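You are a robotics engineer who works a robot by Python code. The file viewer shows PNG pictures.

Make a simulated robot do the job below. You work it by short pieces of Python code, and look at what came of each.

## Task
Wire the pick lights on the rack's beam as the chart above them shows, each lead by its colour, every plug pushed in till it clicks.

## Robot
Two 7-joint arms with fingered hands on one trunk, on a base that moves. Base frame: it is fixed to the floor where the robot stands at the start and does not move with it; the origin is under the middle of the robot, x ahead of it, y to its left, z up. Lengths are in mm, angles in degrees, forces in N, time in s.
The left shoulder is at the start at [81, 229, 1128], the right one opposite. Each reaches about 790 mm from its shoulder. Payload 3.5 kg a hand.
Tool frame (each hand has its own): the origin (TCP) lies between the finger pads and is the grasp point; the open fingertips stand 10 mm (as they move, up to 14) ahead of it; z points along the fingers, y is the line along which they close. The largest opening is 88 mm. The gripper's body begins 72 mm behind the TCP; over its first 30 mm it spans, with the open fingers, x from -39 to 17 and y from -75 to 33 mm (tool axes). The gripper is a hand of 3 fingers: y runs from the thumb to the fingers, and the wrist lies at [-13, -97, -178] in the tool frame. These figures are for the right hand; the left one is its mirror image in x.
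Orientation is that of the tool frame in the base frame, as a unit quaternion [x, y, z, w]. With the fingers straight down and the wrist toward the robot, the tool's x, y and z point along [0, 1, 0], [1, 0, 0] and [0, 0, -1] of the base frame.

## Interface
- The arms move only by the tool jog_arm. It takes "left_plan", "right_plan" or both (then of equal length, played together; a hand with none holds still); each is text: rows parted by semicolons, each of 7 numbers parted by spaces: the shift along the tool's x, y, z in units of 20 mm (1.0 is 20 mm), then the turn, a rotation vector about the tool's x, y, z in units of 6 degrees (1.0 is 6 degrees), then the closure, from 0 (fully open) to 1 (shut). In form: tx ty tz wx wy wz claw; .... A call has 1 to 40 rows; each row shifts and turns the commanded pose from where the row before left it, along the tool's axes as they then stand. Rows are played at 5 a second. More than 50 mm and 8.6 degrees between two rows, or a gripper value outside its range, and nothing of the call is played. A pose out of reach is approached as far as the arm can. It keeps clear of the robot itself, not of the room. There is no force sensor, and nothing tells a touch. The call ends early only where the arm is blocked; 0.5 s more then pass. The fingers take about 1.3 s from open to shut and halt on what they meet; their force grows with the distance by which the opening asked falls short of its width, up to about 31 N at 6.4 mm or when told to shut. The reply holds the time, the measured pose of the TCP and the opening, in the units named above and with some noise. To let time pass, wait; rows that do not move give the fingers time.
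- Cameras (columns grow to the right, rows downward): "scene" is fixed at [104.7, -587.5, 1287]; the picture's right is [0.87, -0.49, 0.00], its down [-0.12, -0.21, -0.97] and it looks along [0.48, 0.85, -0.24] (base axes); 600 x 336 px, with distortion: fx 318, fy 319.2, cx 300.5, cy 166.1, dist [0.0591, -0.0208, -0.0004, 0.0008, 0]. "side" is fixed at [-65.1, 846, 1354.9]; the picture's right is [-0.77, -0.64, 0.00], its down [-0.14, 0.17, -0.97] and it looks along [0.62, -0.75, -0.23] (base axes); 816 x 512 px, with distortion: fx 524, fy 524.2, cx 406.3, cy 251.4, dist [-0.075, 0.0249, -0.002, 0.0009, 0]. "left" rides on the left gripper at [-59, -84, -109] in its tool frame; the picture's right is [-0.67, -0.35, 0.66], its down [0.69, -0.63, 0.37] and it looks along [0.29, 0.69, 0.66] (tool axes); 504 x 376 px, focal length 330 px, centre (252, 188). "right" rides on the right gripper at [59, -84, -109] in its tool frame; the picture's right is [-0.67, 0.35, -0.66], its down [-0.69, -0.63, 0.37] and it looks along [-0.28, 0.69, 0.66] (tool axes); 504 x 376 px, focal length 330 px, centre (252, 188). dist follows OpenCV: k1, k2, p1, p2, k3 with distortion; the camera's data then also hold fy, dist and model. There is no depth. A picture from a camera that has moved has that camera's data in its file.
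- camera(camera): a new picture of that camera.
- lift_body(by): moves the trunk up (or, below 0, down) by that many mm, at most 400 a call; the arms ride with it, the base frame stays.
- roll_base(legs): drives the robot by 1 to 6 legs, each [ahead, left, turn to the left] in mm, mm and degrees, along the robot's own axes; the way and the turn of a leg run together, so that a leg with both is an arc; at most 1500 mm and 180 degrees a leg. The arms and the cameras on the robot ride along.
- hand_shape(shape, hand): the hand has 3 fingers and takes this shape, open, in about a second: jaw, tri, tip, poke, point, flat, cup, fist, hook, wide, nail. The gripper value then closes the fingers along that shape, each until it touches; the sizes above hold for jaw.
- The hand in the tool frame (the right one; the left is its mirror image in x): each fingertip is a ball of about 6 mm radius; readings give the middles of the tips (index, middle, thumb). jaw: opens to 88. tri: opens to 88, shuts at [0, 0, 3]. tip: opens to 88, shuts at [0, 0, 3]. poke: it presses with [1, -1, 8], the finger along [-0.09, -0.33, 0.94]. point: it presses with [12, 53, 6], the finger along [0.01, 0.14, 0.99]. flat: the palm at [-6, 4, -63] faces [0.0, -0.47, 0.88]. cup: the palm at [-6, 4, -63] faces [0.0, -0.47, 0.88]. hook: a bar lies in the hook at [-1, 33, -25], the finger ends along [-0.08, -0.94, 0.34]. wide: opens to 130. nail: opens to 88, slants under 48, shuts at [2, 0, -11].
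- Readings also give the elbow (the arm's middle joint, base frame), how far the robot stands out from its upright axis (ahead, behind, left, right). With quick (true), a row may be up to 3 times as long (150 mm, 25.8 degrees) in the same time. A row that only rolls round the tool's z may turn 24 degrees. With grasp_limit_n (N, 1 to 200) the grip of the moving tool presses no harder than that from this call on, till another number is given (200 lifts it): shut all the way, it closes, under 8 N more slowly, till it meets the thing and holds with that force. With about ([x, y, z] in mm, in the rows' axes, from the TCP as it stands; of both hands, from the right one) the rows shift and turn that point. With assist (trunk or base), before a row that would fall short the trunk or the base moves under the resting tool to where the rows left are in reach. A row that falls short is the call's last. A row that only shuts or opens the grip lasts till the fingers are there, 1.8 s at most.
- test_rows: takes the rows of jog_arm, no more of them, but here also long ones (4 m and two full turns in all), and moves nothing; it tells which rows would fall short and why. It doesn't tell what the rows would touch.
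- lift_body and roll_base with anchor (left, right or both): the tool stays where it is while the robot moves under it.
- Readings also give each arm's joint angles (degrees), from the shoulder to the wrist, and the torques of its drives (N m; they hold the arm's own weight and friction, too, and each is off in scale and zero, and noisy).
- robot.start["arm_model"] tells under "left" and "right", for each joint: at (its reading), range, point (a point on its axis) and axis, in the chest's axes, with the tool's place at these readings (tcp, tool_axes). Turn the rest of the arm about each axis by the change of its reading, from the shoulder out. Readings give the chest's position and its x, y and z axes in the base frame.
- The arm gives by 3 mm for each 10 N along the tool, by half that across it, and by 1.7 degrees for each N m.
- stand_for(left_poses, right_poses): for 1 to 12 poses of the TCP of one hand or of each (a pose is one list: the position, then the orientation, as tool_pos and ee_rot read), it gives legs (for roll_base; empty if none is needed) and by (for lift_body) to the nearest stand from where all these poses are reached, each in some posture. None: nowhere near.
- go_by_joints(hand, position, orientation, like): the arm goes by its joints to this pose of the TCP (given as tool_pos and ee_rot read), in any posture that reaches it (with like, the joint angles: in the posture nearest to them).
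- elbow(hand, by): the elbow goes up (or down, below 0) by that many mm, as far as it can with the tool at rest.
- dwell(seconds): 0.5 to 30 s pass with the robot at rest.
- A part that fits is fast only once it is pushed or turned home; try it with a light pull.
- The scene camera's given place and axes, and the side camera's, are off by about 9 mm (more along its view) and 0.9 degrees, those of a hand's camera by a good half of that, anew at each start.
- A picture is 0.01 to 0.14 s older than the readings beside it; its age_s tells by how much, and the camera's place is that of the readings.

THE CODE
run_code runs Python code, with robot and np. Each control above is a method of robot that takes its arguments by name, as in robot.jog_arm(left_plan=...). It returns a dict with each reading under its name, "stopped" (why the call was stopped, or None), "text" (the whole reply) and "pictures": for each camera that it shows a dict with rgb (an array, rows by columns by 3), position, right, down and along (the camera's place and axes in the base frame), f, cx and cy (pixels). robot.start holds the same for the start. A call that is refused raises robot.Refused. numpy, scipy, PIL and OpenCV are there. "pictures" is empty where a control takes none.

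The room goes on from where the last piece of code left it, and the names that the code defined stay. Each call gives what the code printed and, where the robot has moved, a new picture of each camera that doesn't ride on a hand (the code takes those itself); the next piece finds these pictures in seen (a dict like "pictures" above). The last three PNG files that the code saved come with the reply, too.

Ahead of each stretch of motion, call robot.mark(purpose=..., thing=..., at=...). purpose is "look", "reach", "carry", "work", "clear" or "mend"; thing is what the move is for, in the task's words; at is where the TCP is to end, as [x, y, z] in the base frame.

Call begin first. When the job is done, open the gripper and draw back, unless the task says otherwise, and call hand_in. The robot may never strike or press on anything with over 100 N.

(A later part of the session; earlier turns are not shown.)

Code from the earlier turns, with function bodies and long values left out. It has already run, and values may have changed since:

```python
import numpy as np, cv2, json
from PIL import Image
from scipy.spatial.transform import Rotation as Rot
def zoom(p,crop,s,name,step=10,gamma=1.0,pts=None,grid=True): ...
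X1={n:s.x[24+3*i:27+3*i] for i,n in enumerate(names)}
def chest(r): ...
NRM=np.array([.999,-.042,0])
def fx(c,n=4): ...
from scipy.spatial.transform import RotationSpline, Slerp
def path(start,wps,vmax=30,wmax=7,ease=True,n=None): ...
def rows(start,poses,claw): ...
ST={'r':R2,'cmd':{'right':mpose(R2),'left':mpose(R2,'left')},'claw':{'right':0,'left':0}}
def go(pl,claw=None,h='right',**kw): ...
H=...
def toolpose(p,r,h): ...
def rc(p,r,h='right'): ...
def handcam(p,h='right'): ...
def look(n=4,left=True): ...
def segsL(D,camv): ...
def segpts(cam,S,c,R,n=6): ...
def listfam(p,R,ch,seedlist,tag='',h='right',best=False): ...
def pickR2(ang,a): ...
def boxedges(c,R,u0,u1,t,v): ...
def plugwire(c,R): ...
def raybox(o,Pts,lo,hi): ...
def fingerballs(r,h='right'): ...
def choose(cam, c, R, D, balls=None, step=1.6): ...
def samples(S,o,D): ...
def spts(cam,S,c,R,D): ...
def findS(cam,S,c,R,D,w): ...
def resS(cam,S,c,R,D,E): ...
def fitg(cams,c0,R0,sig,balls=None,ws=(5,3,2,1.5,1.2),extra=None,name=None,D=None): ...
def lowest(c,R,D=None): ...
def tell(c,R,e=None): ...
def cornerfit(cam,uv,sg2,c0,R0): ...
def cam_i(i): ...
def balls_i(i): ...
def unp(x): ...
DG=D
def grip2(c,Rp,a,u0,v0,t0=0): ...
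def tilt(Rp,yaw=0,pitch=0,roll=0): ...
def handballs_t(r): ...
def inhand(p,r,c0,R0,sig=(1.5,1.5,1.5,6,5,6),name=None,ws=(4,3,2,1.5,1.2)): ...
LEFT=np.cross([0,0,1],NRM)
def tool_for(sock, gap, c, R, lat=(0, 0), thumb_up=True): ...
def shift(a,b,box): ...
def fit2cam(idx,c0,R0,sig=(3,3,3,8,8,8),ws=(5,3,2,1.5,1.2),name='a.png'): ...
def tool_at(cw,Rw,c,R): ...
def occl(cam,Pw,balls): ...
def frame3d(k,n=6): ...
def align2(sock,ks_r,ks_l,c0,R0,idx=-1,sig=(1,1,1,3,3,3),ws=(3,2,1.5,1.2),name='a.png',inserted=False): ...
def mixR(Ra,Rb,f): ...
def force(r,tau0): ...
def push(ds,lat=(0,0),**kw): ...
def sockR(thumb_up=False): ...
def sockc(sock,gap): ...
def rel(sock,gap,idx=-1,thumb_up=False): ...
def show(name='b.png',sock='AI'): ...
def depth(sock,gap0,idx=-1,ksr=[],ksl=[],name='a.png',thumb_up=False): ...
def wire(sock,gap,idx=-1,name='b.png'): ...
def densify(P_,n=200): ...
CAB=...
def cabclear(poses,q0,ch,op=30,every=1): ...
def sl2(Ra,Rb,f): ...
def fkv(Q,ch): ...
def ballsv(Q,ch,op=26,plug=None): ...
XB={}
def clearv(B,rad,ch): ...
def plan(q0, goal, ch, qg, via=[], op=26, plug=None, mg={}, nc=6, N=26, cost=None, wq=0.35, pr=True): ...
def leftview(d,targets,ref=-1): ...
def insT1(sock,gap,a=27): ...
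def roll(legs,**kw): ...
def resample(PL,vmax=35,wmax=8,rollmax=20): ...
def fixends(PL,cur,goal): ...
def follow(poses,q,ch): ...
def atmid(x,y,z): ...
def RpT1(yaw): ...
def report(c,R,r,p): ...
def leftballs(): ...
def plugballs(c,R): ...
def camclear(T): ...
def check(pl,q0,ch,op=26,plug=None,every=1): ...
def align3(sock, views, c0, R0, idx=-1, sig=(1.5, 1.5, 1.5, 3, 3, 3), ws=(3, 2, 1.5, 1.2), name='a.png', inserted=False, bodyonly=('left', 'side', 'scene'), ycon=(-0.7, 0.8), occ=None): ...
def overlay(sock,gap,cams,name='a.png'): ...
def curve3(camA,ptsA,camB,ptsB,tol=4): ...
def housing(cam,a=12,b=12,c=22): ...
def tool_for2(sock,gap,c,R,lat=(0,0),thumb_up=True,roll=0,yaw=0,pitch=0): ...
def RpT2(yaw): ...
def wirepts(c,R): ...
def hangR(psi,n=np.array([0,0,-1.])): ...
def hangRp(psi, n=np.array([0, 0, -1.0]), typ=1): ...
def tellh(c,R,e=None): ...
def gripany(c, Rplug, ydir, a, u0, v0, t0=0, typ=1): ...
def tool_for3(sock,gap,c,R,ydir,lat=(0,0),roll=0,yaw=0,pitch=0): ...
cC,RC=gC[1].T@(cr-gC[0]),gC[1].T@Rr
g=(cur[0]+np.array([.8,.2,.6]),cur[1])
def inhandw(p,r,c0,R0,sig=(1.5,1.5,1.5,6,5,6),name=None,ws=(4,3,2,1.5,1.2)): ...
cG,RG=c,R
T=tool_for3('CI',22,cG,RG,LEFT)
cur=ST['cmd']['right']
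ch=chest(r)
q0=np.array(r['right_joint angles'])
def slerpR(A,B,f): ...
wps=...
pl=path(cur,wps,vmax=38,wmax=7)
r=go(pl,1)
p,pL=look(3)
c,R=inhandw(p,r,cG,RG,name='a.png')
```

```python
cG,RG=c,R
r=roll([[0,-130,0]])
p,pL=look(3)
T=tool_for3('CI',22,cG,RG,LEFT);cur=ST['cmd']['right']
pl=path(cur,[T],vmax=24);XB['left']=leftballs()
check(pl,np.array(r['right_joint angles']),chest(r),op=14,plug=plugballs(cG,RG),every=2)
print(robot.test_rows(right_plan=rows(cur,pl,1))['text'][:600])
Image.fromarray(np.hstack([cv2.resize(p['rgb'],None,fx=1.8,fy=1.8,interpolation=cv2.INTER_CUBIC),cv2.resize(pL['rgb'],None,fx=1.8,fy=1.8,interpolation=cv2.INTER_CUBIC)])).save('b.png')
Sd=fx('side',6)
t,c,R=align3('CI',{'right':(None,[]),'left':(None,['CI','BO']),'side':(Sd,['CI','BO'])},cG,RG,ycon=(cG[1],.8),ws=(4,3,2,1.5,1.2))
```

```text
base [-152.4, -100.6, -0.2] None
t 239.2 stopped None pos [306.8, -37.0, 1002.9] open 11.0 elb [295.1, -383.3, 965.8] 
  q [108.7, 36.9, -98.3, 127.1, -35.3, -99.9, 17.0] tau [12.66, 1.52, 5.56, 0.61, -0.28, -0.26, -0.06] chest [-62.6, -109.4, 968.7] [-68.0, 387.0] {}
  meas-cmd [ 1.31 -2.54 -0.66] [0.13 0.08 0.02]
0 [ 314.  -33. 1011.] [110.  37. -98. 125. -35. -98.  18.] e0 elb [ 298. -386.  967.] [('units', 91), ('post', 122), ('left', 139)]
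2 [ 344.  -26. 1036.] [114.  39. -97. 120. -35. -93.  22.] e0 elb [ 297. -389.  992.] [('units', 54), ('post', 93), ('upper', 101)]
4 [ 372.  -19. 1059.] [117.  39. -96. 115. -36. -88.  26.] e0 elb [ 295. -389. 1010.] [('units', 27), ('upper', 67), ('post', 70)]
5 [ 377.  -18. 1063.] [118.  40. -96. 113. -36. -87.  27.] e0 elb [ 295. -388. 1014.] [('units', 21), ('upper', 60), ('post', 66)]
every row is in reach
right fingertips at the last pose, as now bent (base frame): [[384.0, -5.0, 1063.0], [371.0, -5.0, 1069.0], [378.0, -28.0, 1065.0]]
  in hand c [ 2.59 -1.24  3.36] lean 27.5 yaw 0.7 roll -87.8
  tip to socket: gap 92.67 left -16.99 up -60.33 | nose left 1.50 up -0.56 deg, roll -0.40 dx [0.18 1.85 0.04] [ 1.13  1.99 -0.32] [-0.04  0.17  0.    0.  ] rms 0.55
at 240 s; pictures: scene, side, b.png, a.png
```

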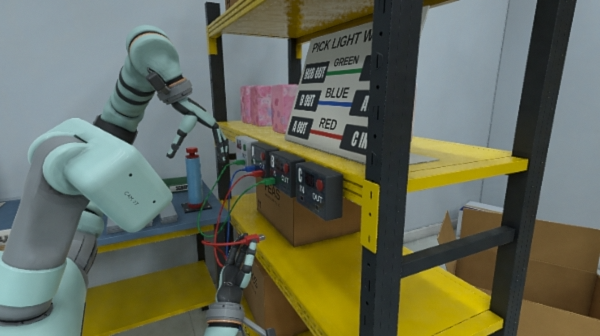

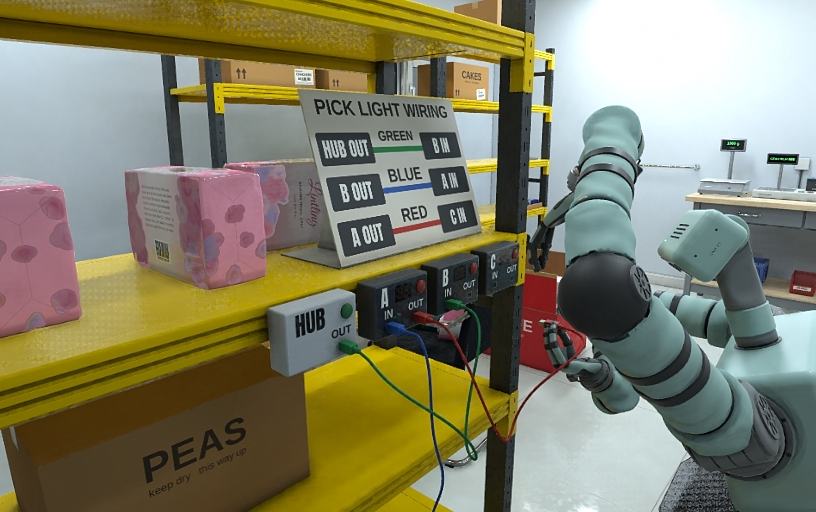

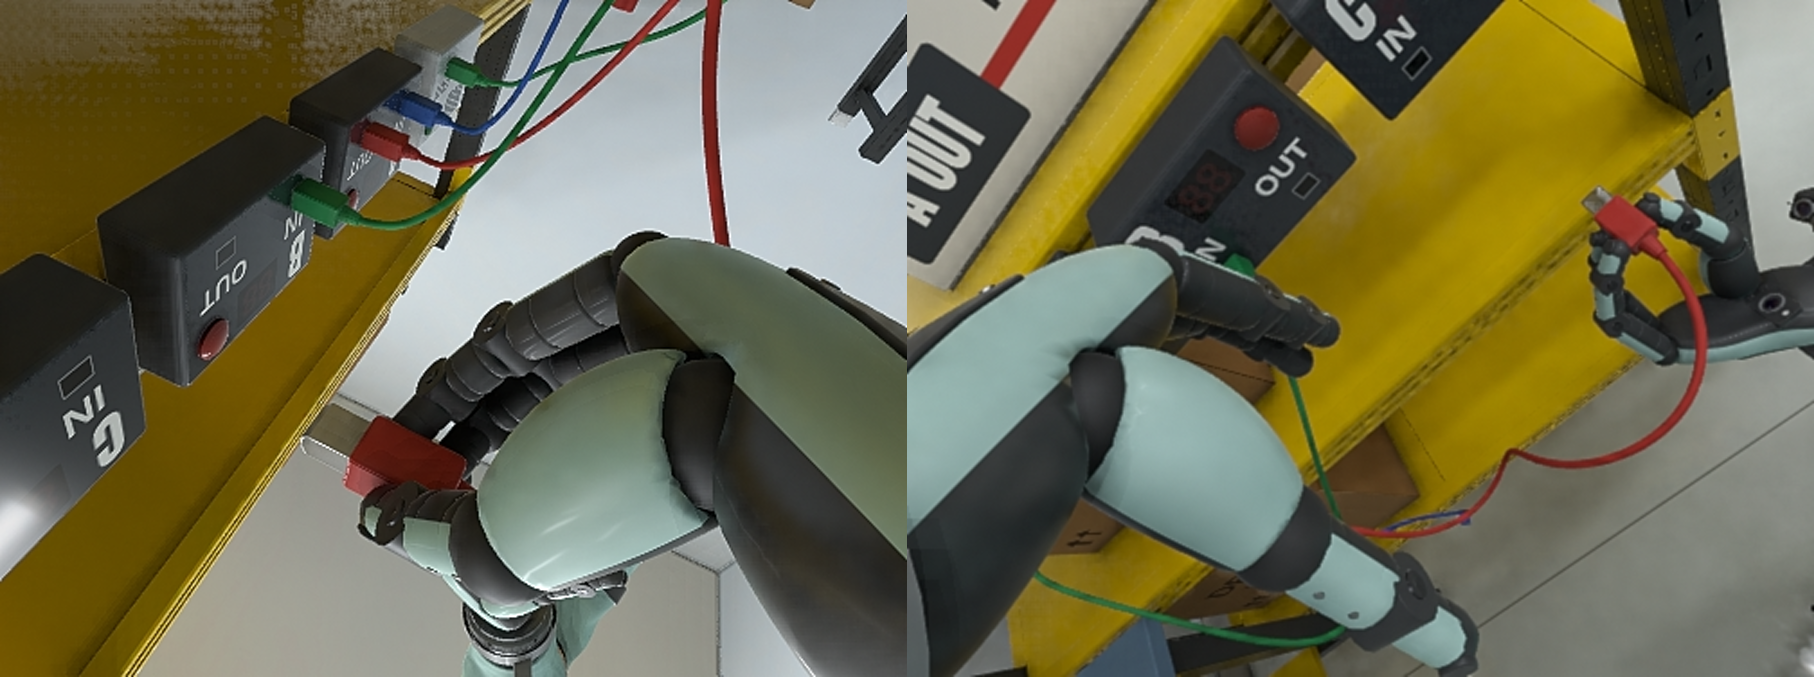

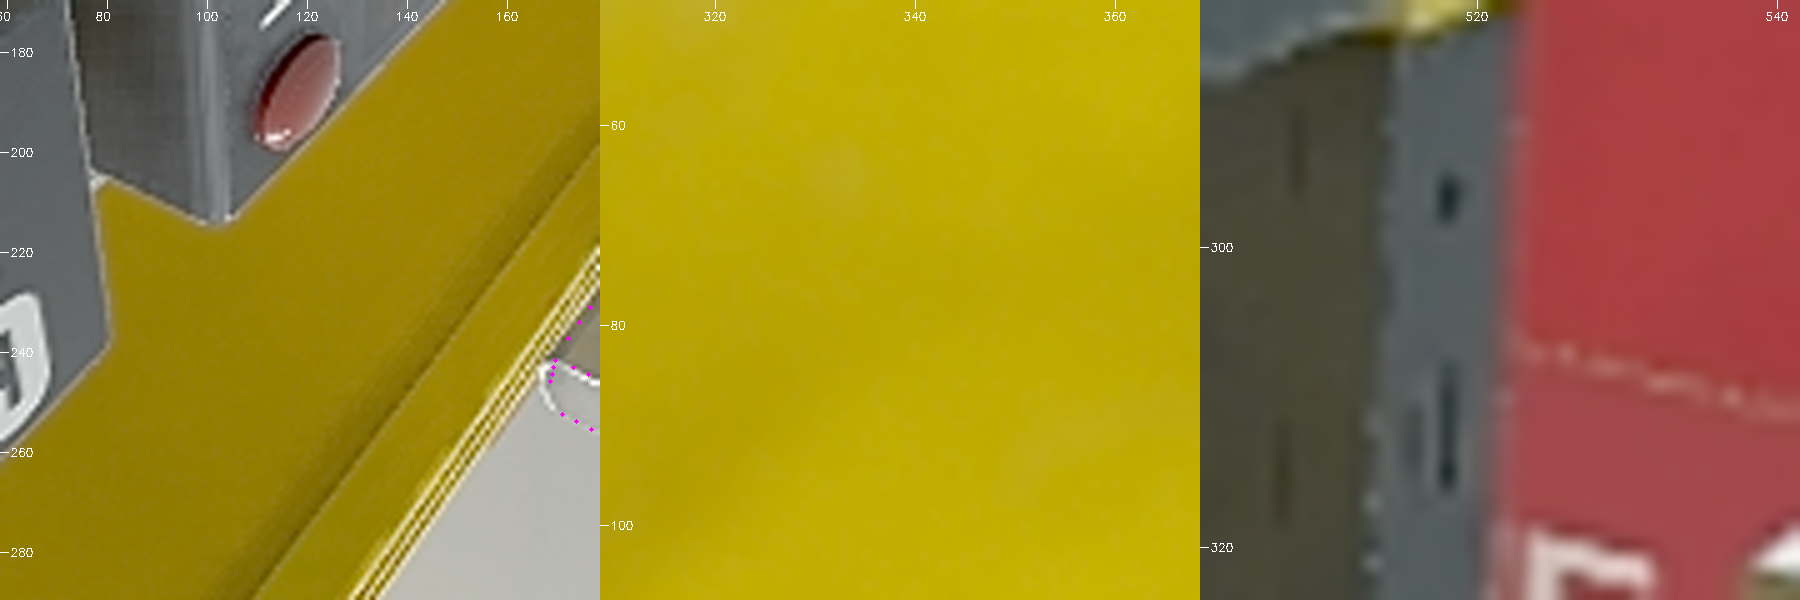

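```python
t,c,R=align3('CI',{'right':(None,['CI','BO']),'left':(None,['CI','BO']),'side':(Sd,['CI','BO'])},cG,RG,ycon=(-1.25,.5),ws=(4,3,2,1.5,1.2),name=None)
print('t-cmd',t[0]-ST['cmd']['right'][0])
assert np.linalg.norm(t[0]-ST['cmd']['right'][0])<6
ST['cmd']['right']=t;cG,RG=c,R
T=tool_for3('CI',22,cG,RG,LEFT)
r=go(path(t,[T],vmax=24),1)
p,pL=look(4);Sd=fx('side',6)
t,c,R=align3('CI',{'right':(None,['CI','BO']),'left':(None,['CI','BO']),'side':(Sd,['CI','BO'])},cG,RG,ycon=(-1.25,.5),ws=(4,3,2,1.5,1.2))
print('t-cmd',t[0]-ST['cmd']['right'][0])
Image.fromarray(np.hstack([cv2.resize(p['rgb'],None,fx=1.8,fy=1.8,interpolation=cv2.INTER_CUBIC),cv2.resize(pL['rgb'],None,fx=1.8,fy=1.8,interpolation=cv2.INTER_CUBIC)])).save('b.png')
```

```text
in hand c [ 2.75 -1.55  2.96] lean 27.2 yaw 0.7 roll -87.8
  tip to socket: gap 92.75 left -16.64 up -60.61 | nose left 1.69 up -0.84 deg, roll -0.25 dx [0.17 2.43 0.29] [ 1.2   2.41 -0.37] [-0.03  0.15  0.    0.  ] rms 0.54
t-cmd [0.17 2.4  0.27]
t 242.3 stopped None pos [376.1, -17.2, 1064.5] open 10.8 elb [290.1, -385.8, 1015.1] 
  q [116.3, 40.2, -93.5, 116.5, -32.3, -88.4, 22.5] tau [12.56, 3.52, 5.76, -0.16, -0.28, -0.42, -0.06] chest [-63.1, -102.3, 969.4] [-68.0, 387.0] {"right joints allow a turn about the tool's z of": [110.0, -250.0]}
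  meas-cmd [-1.03  0.34  0.48] [ 0.04  0.26 -0.03]
  in hand c [ 2.53 -0.91  2.61] lean 31.0 yaw 4.7 roll -82.9
  tip to socket: gap 23.55 left 2.59 up 1.32 | nose left 4.26 up 3.32 deg, roll -3.04 dx [ 0.17 -1.06  0.47] [ 1.13 -0.58 -0.2 ] [0.01 0.18 0.   0.  ] rms 0.55
t-cmd [-1.11  0.14  0.13]
at 242 s; pictures: scene, side, a.png, b.png
```

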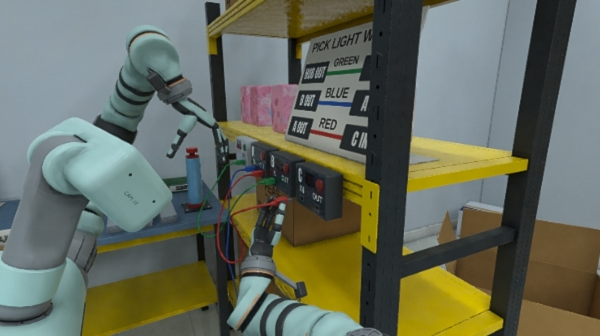

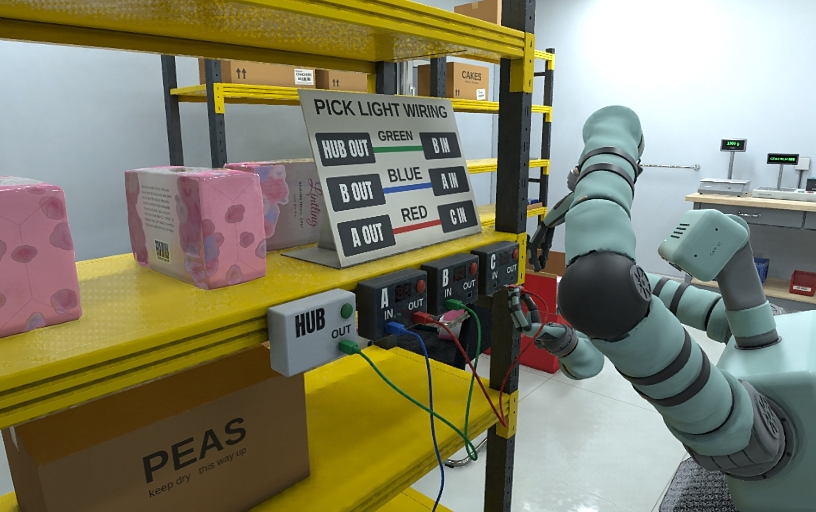

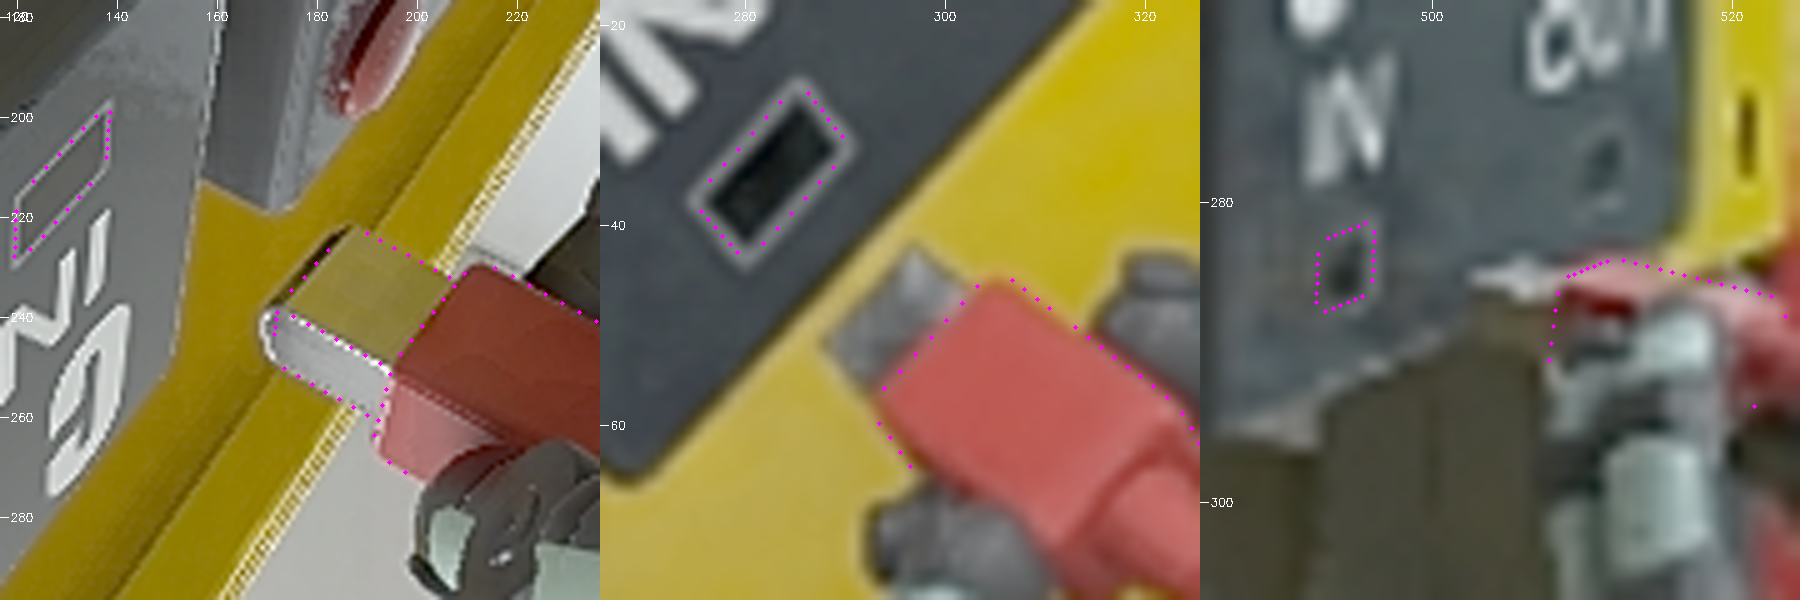

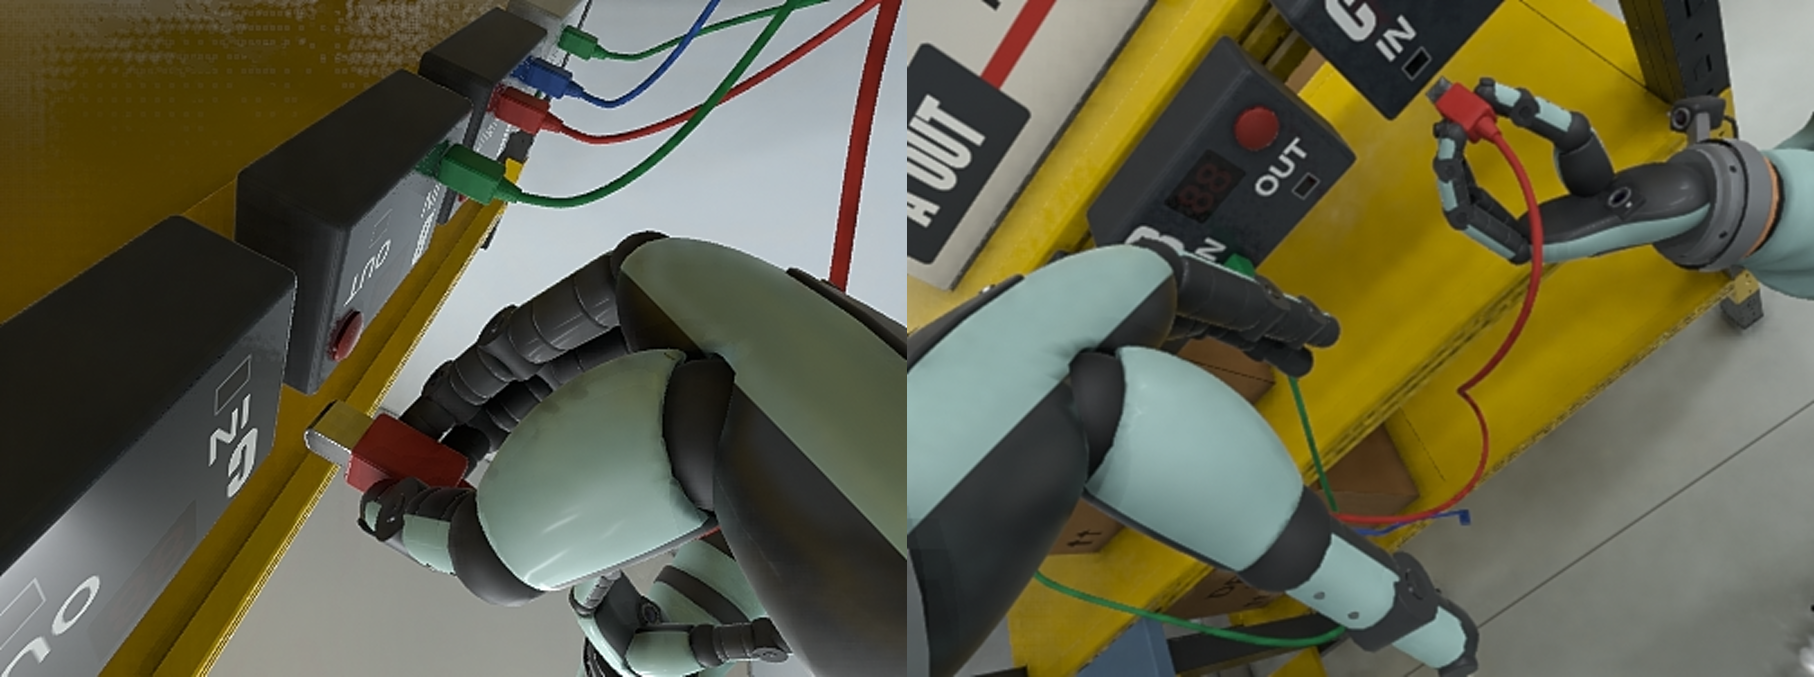

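```python
pa,ra,pLa=H[-2];pb,rb,pLb=H[-1]
box=(160,205,280,300)
a=zoom(pa,box,7,None,step=20,gamma=.7);b=zoom(pb,box,7,None,step=20,gamma=.7)
Image.fromarray(np.hstack([a,b])).save('a.png')
print(ra['right_fingertips'],rb['right_fingertips'])
c1,R1=inhandw(pb,rb,c,R,name='b.png')
Sc=fx('scene',8)
t2,c2,R2=align3('CI',{'right':(None,['CI','BO']),'left':(None,['CI','BO']),'side':(Sd,['CI','BO'])},c1,R1,ycon=(-1.25,.5),sig=(1.5,1.5,1.5,6,6,6),ws=(2,1.5,1.2,1.2),name='c.png',bodyonly=('side',))
```

```text
[[6.5, 9.9, 2.4], [-7.8, 10.4, 2.6], [1.2, -13.0, 1.9]] [[4.0, 11.4, 3.8], [-7.8, 10.4, 2.6], [1.9, -11.6, 2.3]]
  in hand c [2.09 0.16 3.94] lean 30.1 yaw 3.3 roll -6.1 tips [[2.2, -2.3, -11.0], [-8.6, 2.6, -11.1], [-1.7, -0.1, 11.8]] 0.35
  in hand c [ 2.48 -0.81  2.75] lean 30.9 yaw 4.5 roll -82.9
  tip to socket: gap 23.59 left 2.53 up 1.27 | nose left 4.11 up 3.19 deg, roll -3.12 dx [ 0.1  -1.15  0.33] [ 1.14 -0.56 -0.21] [0.01 0.18 0.   0.  ] rms 0.53
at 242 s; pictures: a.png, b.png, c.png
```

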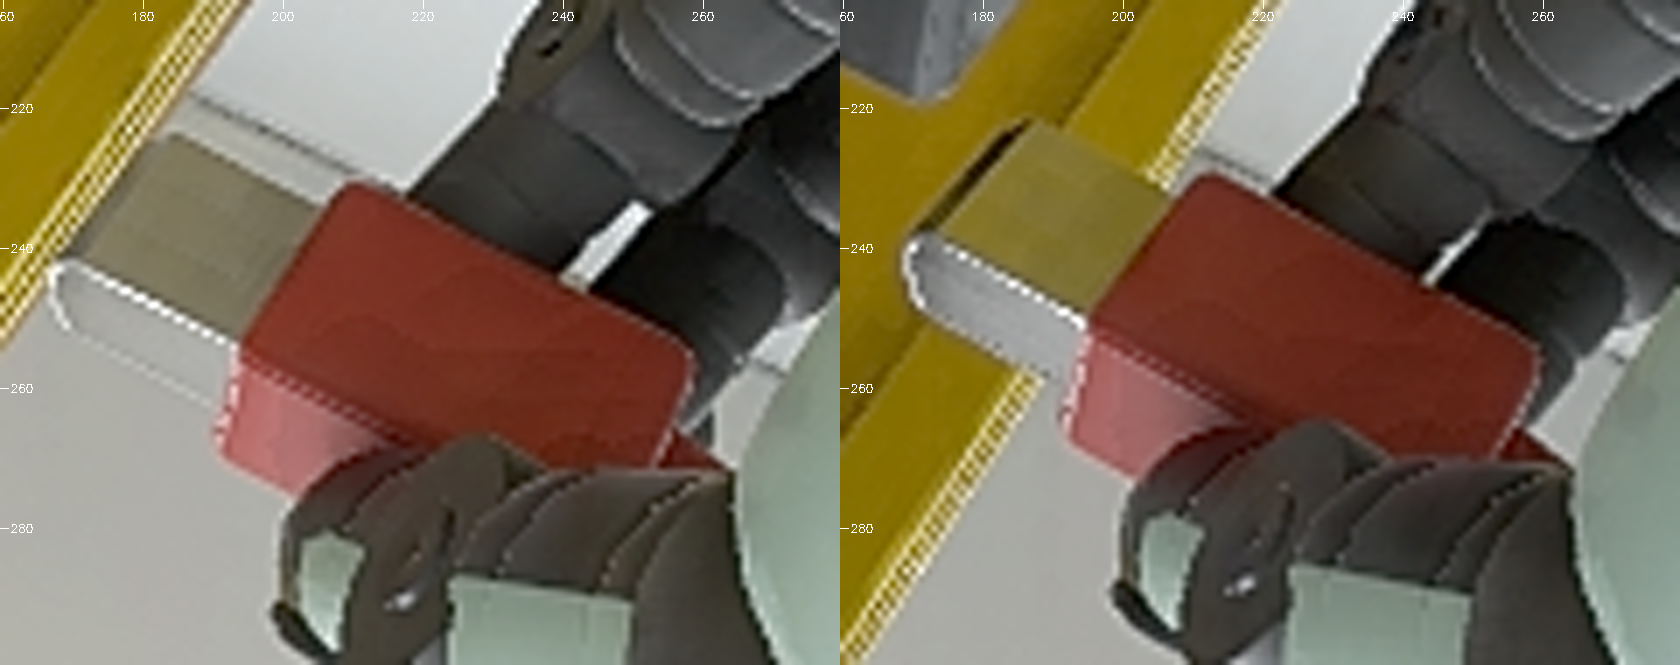

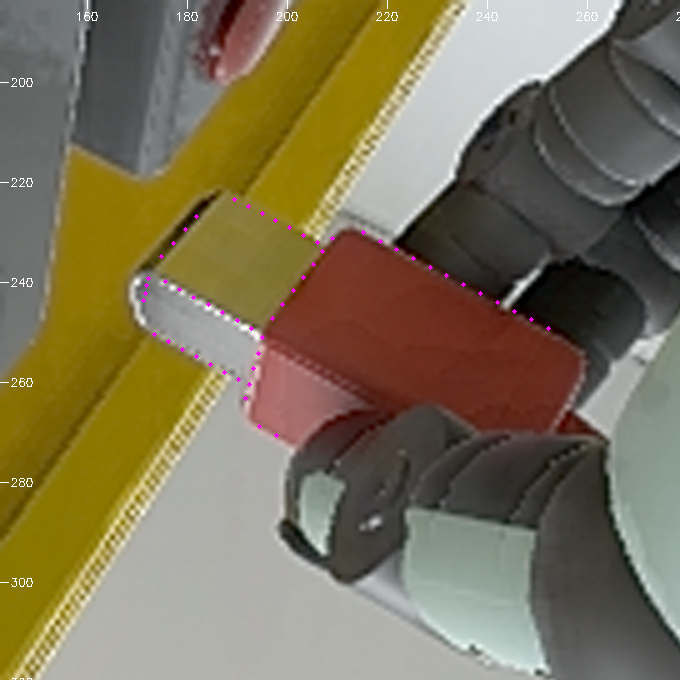

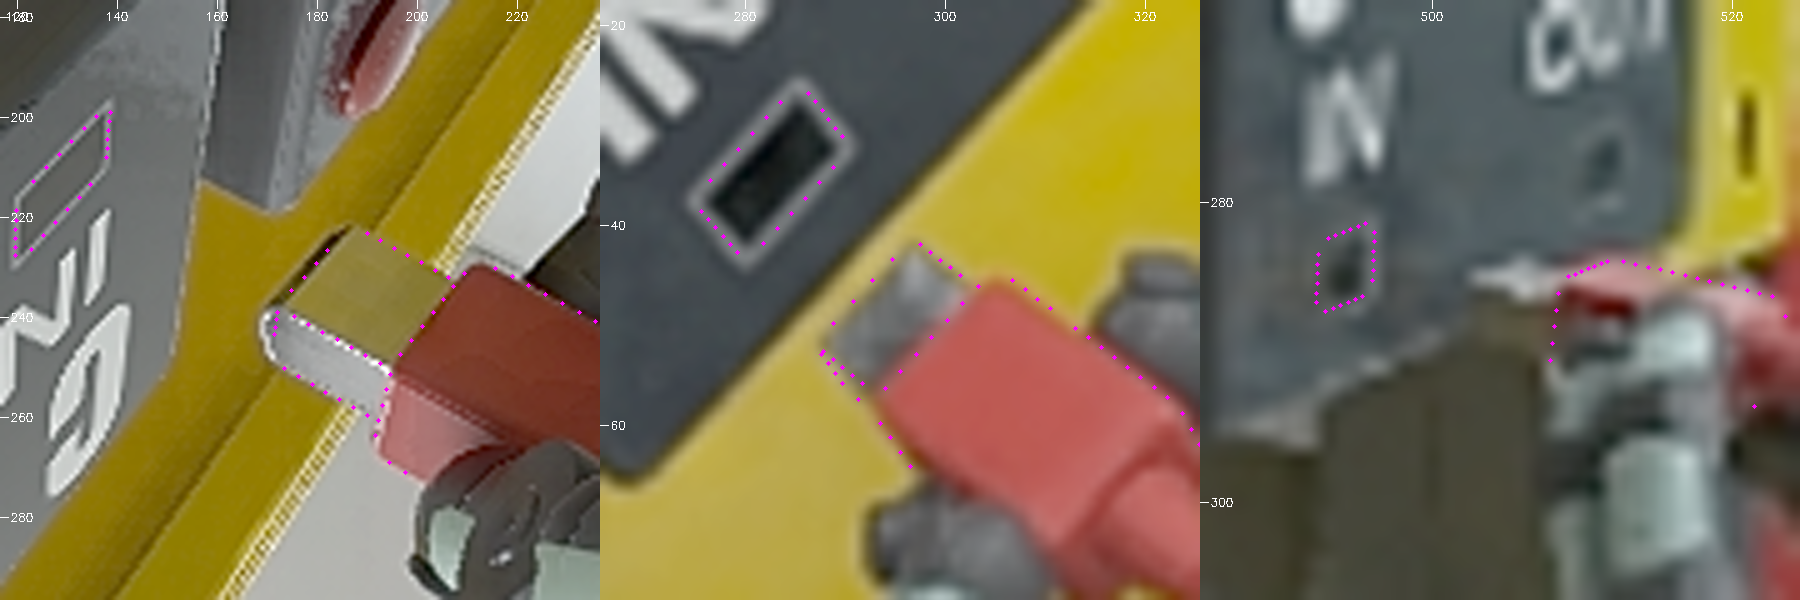

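```python
cG,RG=c2,slerpR(R1,R2,.6)
ST['cmd']['right']=t2
T=tool_for3('CI',4.5,cG,RG,LEFT)
robot.mark(purpose='work',thing='red lead plug into C IN',at=tool_for3('CI',-12.3,cG,RG,LEFT)[0].round().tolist())
r=go(path(t2,[T],vmax=8,wmax=2.5),1)
p,pL=look(4);Sd=fx('side',6)
print(r['right_fingertips'])
c1,R1=inhandw(p,r,cG,RG)
t,c,R=align3('CI',{'right':(None,['CI']),'left':(None,['CI','BO']),'side':(Sd,['CI','BO'])},cG,RG,ycon=(-.6,.6),ws=(3,2,1.5,1.2),bodyonly=('side',))
print('t-cmd',t[0]-ST['cmd']['right'][0])
```

```text
t 243.6 stopped None pos [395.5, -18.7, 1064.1] open 11.0 elb [288.2, -388.2, 1022.3] 
  q [118.0, 41.3, -94.0, 116.0, -26.5, -86.5, 19.4] tau [13.33, 3.67, 5.92, -0.29, -0.24, -0.38, -0.08] chest [-63.5, -102.4, 972.2] [-68.0, 387.0] {"right joints allow a turn about the tool's z of": [120.0, -250.0]}
  meas-cmd [ 0.61  0.2  -0.14] [-0.06 -0.27 -0.68]
[[5.2, 10.0, 1.9], [-9.8, 9.9, 2.8], [2.1, -13.3, 2.3]]
  in hand c [ 2.63 -1.12  2.76] lean 30.0 yaw 2.4 roll -2.7 tips [[2.3, -2.6, -10.9], [-10.3, 5.7, -11.7], [-1.2, 0.4, 12.1]] 0.37
  in hand c [ 2.51 -1.16  2.82] lean 32.6 yaw 4.4 roll -83.4
  tip to socket: gap 3.82 left -0.42 up 0.94 | nose left -0.03 up 2.24 deg, roll 0.97 dx [-0.08 -0.12  0.67] [ 1.19 -0.45 -0.22] [0.06 0.06 0.   0.  ] rms 0.42
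t-cmd [ 0.69 -0.06 -0.13]
at 244 s; pictures: scene, side, a.png
```

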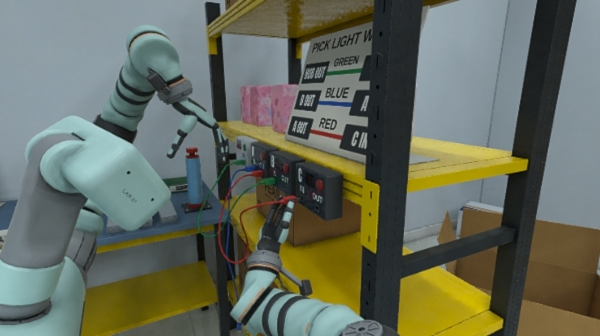

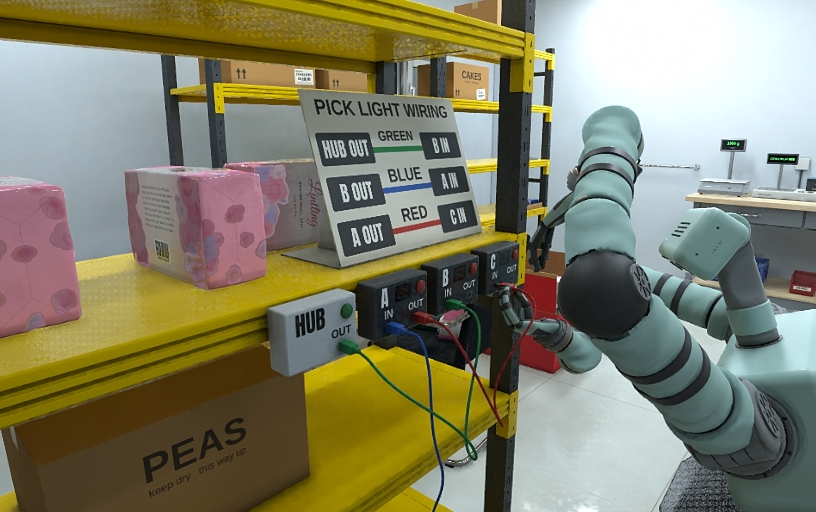

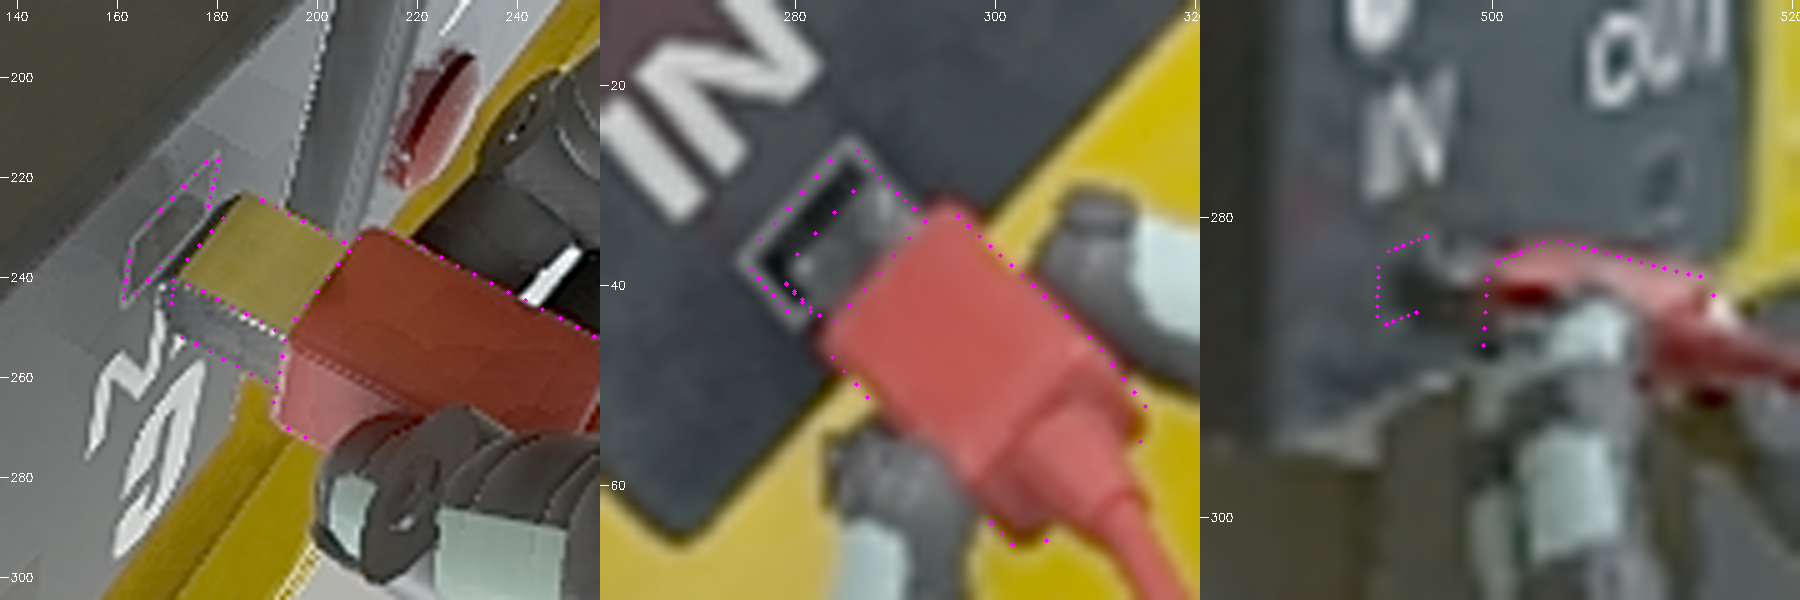

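```python
tip=c+R[:,0]*(DG[0]/2+DG[6]);RG=slerpR(R1,R,.6);cG=tip-RG[:,0]*(DG[0]/2+DG[6])
ST['cmd']['right']=t;tau0=np.array(r['right_joint torques'])
pl=[tool_for3('CI',g_,cG,RG,LEFT) for g_ in (2.8,1,-1.5,-4,-6,-7.5)]
r=go(pl,1)
p,pL=look(4);Sd=fx('side',6)
print('F',force(r,tau0),r['right_fingertips'])
t,c,R=align3('CI',{'right':(None,[]),'left':(None,['CI','BO']),'side':(Sd,['CI','BO'])},cG,RG,ycon=(-1,.8),ws=(3,2,1.5,1.2),inserted=True)
print('t-cmd',t[0]-ST['cmd']['right'][0])
```

```text
t 245.1 stopped None pos [406.1, -18.4, 1062.9] open 11.0 elb [290.7, -387.8, 1017.9] 
  q [116.9, 40.8, -93.0, 113.7, -27.8, -85.3, 22.1] tau [12.57, 4.99, 5.44, -1.81, 0.36, -0.34, 0.04] chest [-64.5, -102.9, 971.3] [-68.0, 387.0] {"right joints allow a turn about the tool's z of": [120.0, -250.0]}
  meas-cmd [-0.73  1.01 -0.92] [-0.12  0.26  0.02]
F [ 3.84 -0.69 -0.21] [[5.2, 10.0, 1.9], [-9.8, 9.9, 2.8], [-0.1, -12.8, 2.1]]
  in hand c [ 1.35 -0.92  2.95] lean 32.7 yaw 1.6 roll -85.5
  tip to socket: gap -4.62 left 0.07 up 0.89 | nose left -1.83 up 1.10 deg, roll -0.06 dx [-0.31 -0.39  1.19] [ 0.86 -0.59 -0.07] [0.06 0.14 0.   0.  ] rms 0.47
t-cmd [-1.94  0.96  0.17]
at 245 s; pictures: scene, side, a.png
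```

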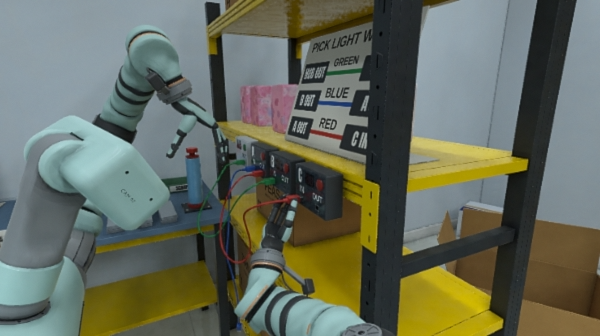

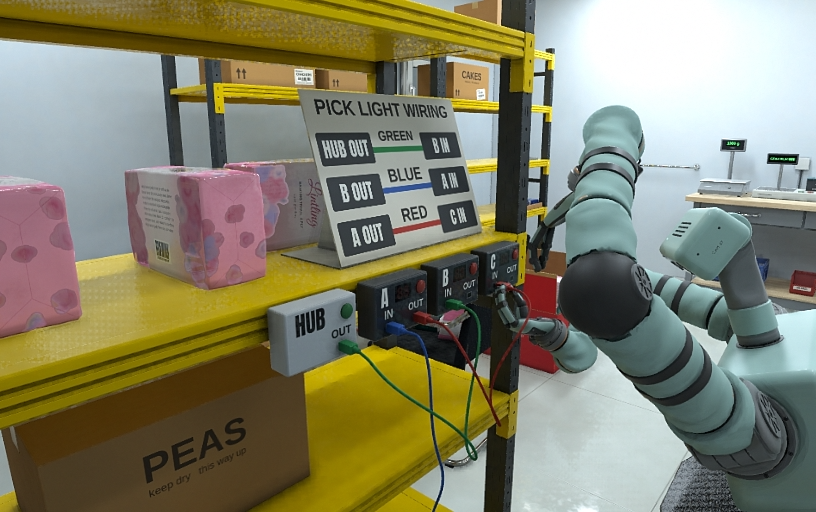

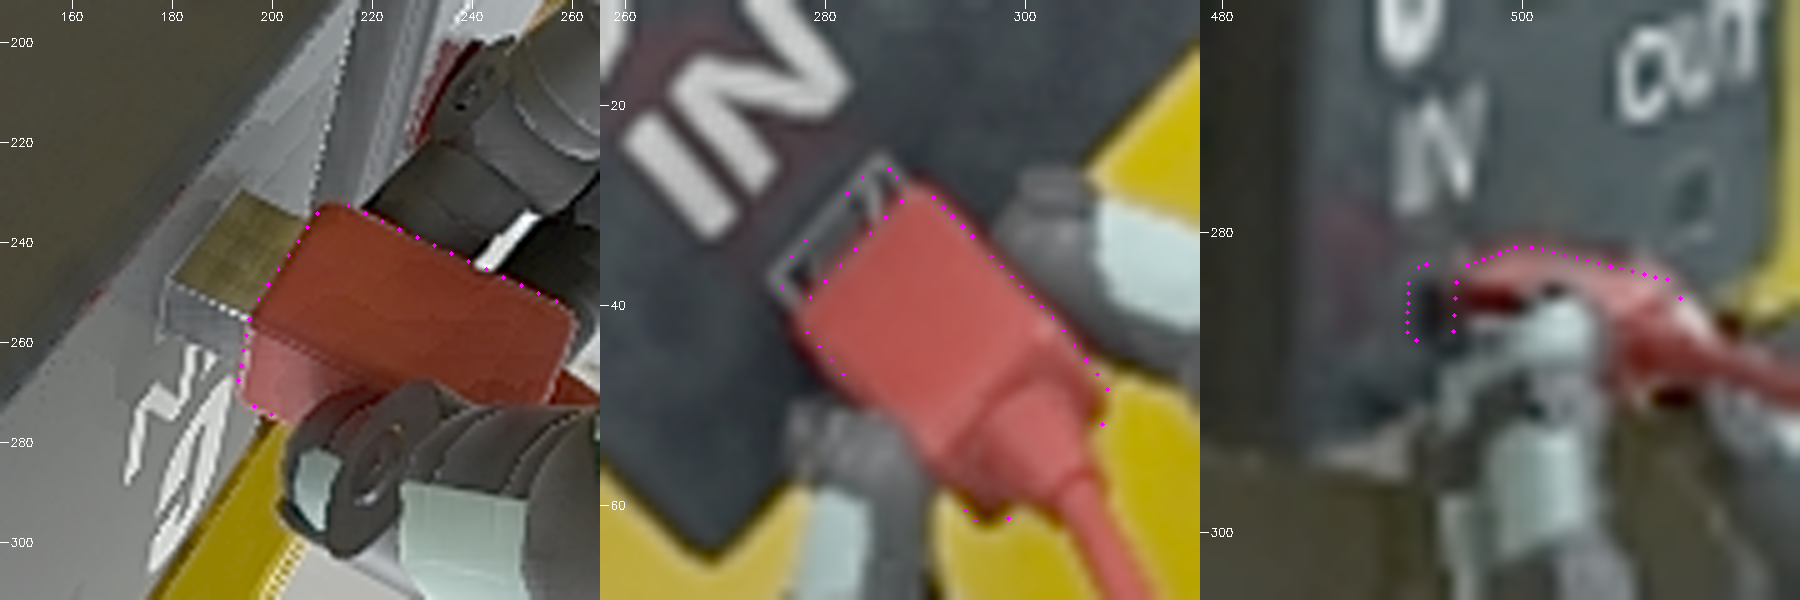

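```python
r=push([3,6,9,11.5,13],lat=(0,0),grasp_limit_n=23)
p,pL=look(4);Sd=fx('side',6)
print('F',force(r,tau0),r['right_fingertips'])
c0,R0=rel('CI',-11);R0=R0@np.diag([1,-1,-1]) if (R0[:,1]@RG[:,1])<0 else R0
t,c,R=align3('CI',{'right':(None,[]),'left':(None,['BO']),'side':(Sd,['BO'])},c,R,ycon=(-1,1),sig=(3,1.5,2,4,4,4),ws=(5,3,2,1.5,1.2),inserted=True,name='b.png')
overlay('CI',-12.3,[(Sd,15),(rc(pL,r,'left'),25),(rc(p,r),60)])
```

```text
t 246.4 stopped None pos [412.0, -18.3, 1063.3] open 9.0 elb [290.7, -388.3, 1014.7] 
  q [116.5, 40.6, -93.2, 111.4, -29.8, -83.8, 23.9] tau [9.9, 9.19, 4.73, -6.88, 2.61, -0.09, 0.26] chest [-67.6, -102.2, 971.7] [-68.0, 387.0] {"right joints allow a turn about the tool's z of": [110.0, -250.0]}
  meas-cmd [-7.81  1.65 -0.52] [-0.01 -0.09  0.47]
F [17.43 -1.94  0.28] [[7.5, 9.4, 3.3], [-9.6, 10.3, 3.0], [-2.8, -12.6, 2.0]]
  in hand c [ 0.86 -1.24  4.15] lean 35.4 yaw 0.5 roll -87.3
  tip to socket: gap -9.92 left 0.30 up 2.45 | nose left -2.39 up 4.24 deg, roll 1.34 dx [-1.12 -0.44  0.1 ] [ 0.18 -0.39 -0.43] [0.07 0.16 0.   0.  ] rms 0.55
at 246 s; pictures: scene, side, b.png, a.png
```

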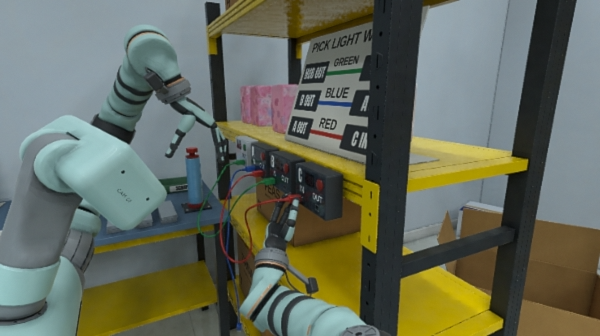

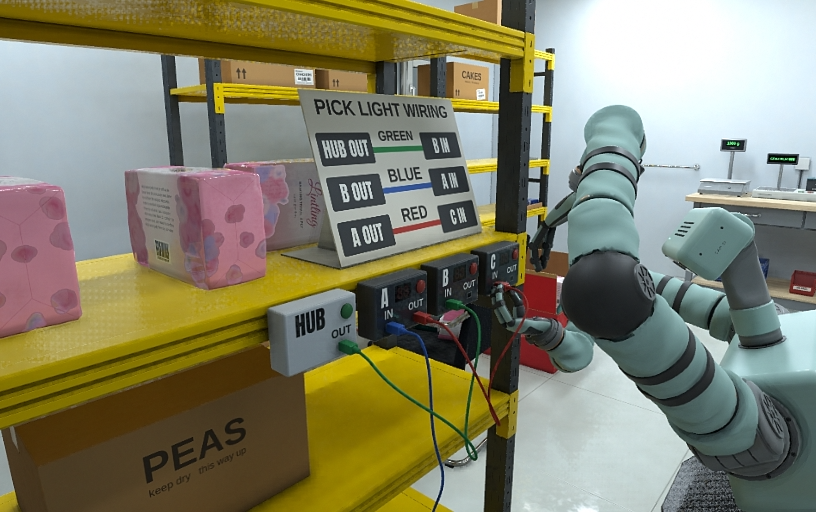

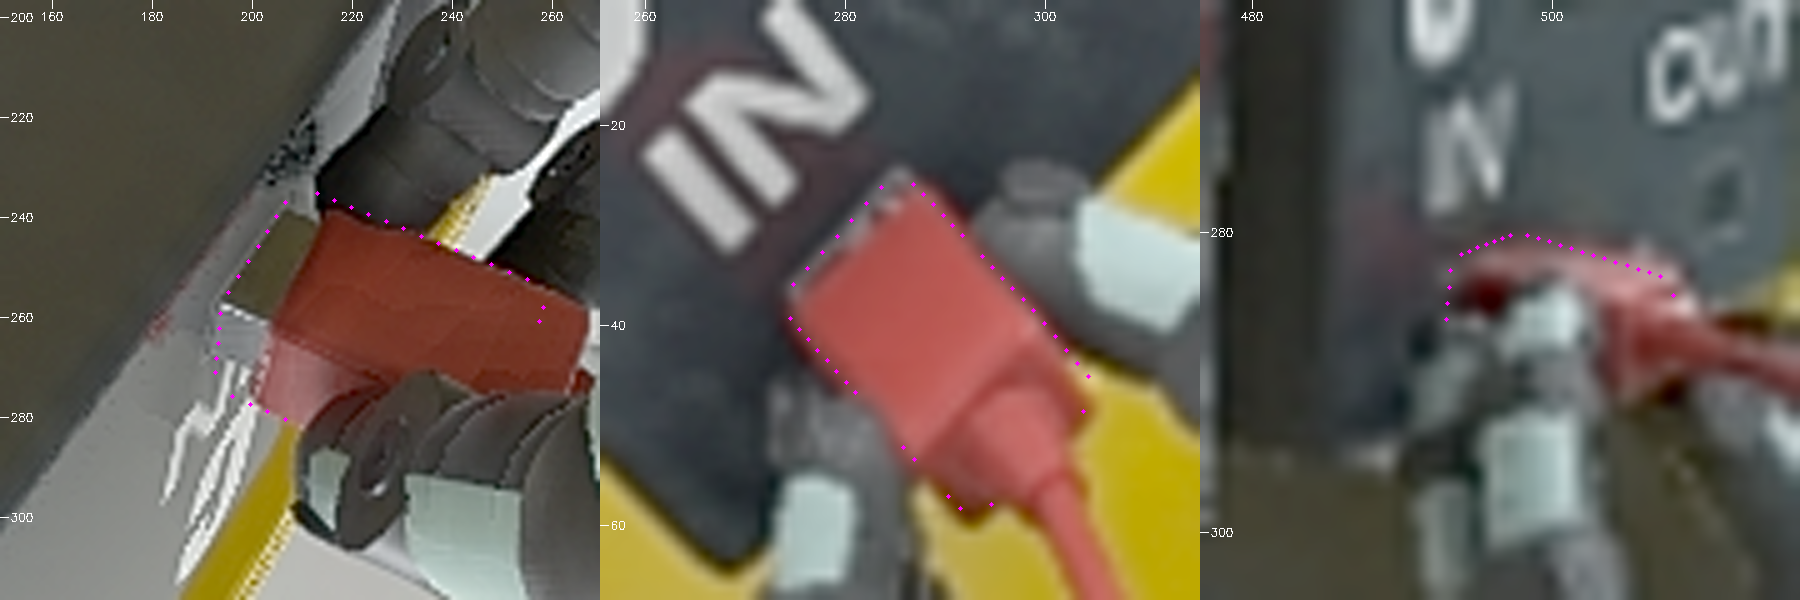

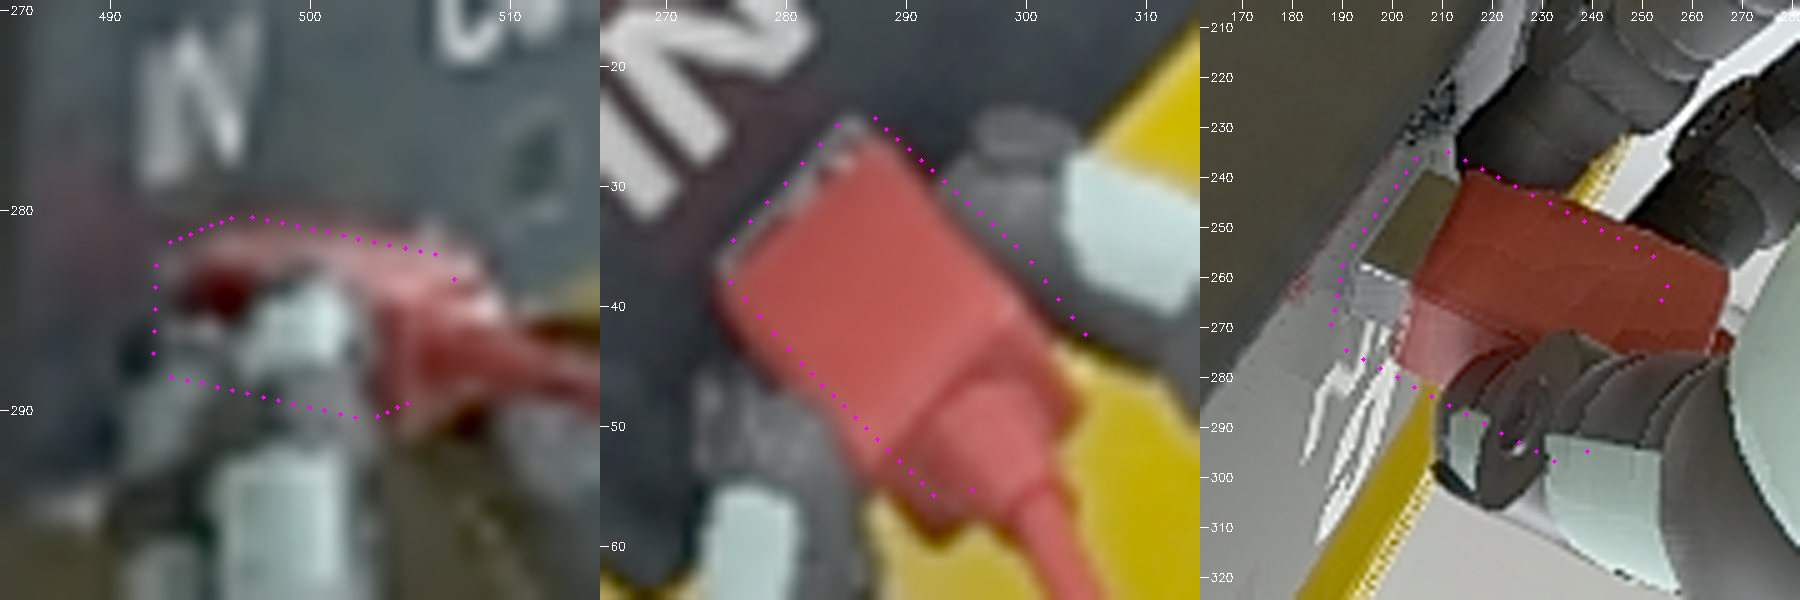

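```python
tp=toolpose(p,r,'right')
cw=sockc('CI',-8.2);Rw=Rot.from_rotvec(np.radians([0,0,-3])).as_matrix()@sockR()
c0,R0=tp[1].T@(cw-tp[0]),tp[1].T@Rw;R0=R0@np.diag([1,-1,-1]) if (R0[:,1]@RG[:,1])<0 else R0
t,c,R=align3('CI',{'right':(None,[]),'left':(None,['BO','CI']),'side':(Sd,['BO'])},c0,R0,ycon=(-1,1),sig=(2,1.5,2,4,4,4),ws=(3,2,1.5,1.2),inserted=True,name='b.png')
ft=np.array(r['right_fingertips']);print('tips u,t,v',((ft-c)@R).round(1).tolist())
fw=ft@t[1].T+t[0]-X1['CI'];print('tips gap,left,up',np.c_[-fw@NRM,fw@LEFT,fw[:,2]].round(1).tolist())
a=zoom(pL,(250,5,350,95),8,None,step=20,gamma=.6);b=zoom(p,(170,190,290,310),6,None,step=20,gamma=.6)
Image.fromarray(np.hstack([a,b])).save('a.png')
print(t[1].round(2))
```

```text
in hand c [-2.19 -1.23  2.06] lean 30.8 yaw -1.0 roll 85.1
  tip to socket: gap -7.58 left -0.17 up 0.83 | nose left -4.15 up -0.25 deg, roll 0.86 dx [ 0.19 -0.41  0.63] [-0.01 -0.28 -0.29] [0.06 0.15 0.   0.  ] rms 0.43
tips u,t,v [[8.8, -4.8, 10.4], [-6.1, 3.6, 11.8], [-0.4, 1.2, -11.3]]
tips gap,left,up [[7.7, 11.4, -3.7], [22.3, 13.8, 4.8], [18.3, -9.7, 2.0]]
[[ 0.85  0.1   0.52]
 [-0.12  0.99  0.01]
 [-0.52 -0.07  0.85]]
at 246 s; pictures: b.png, a.png
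```

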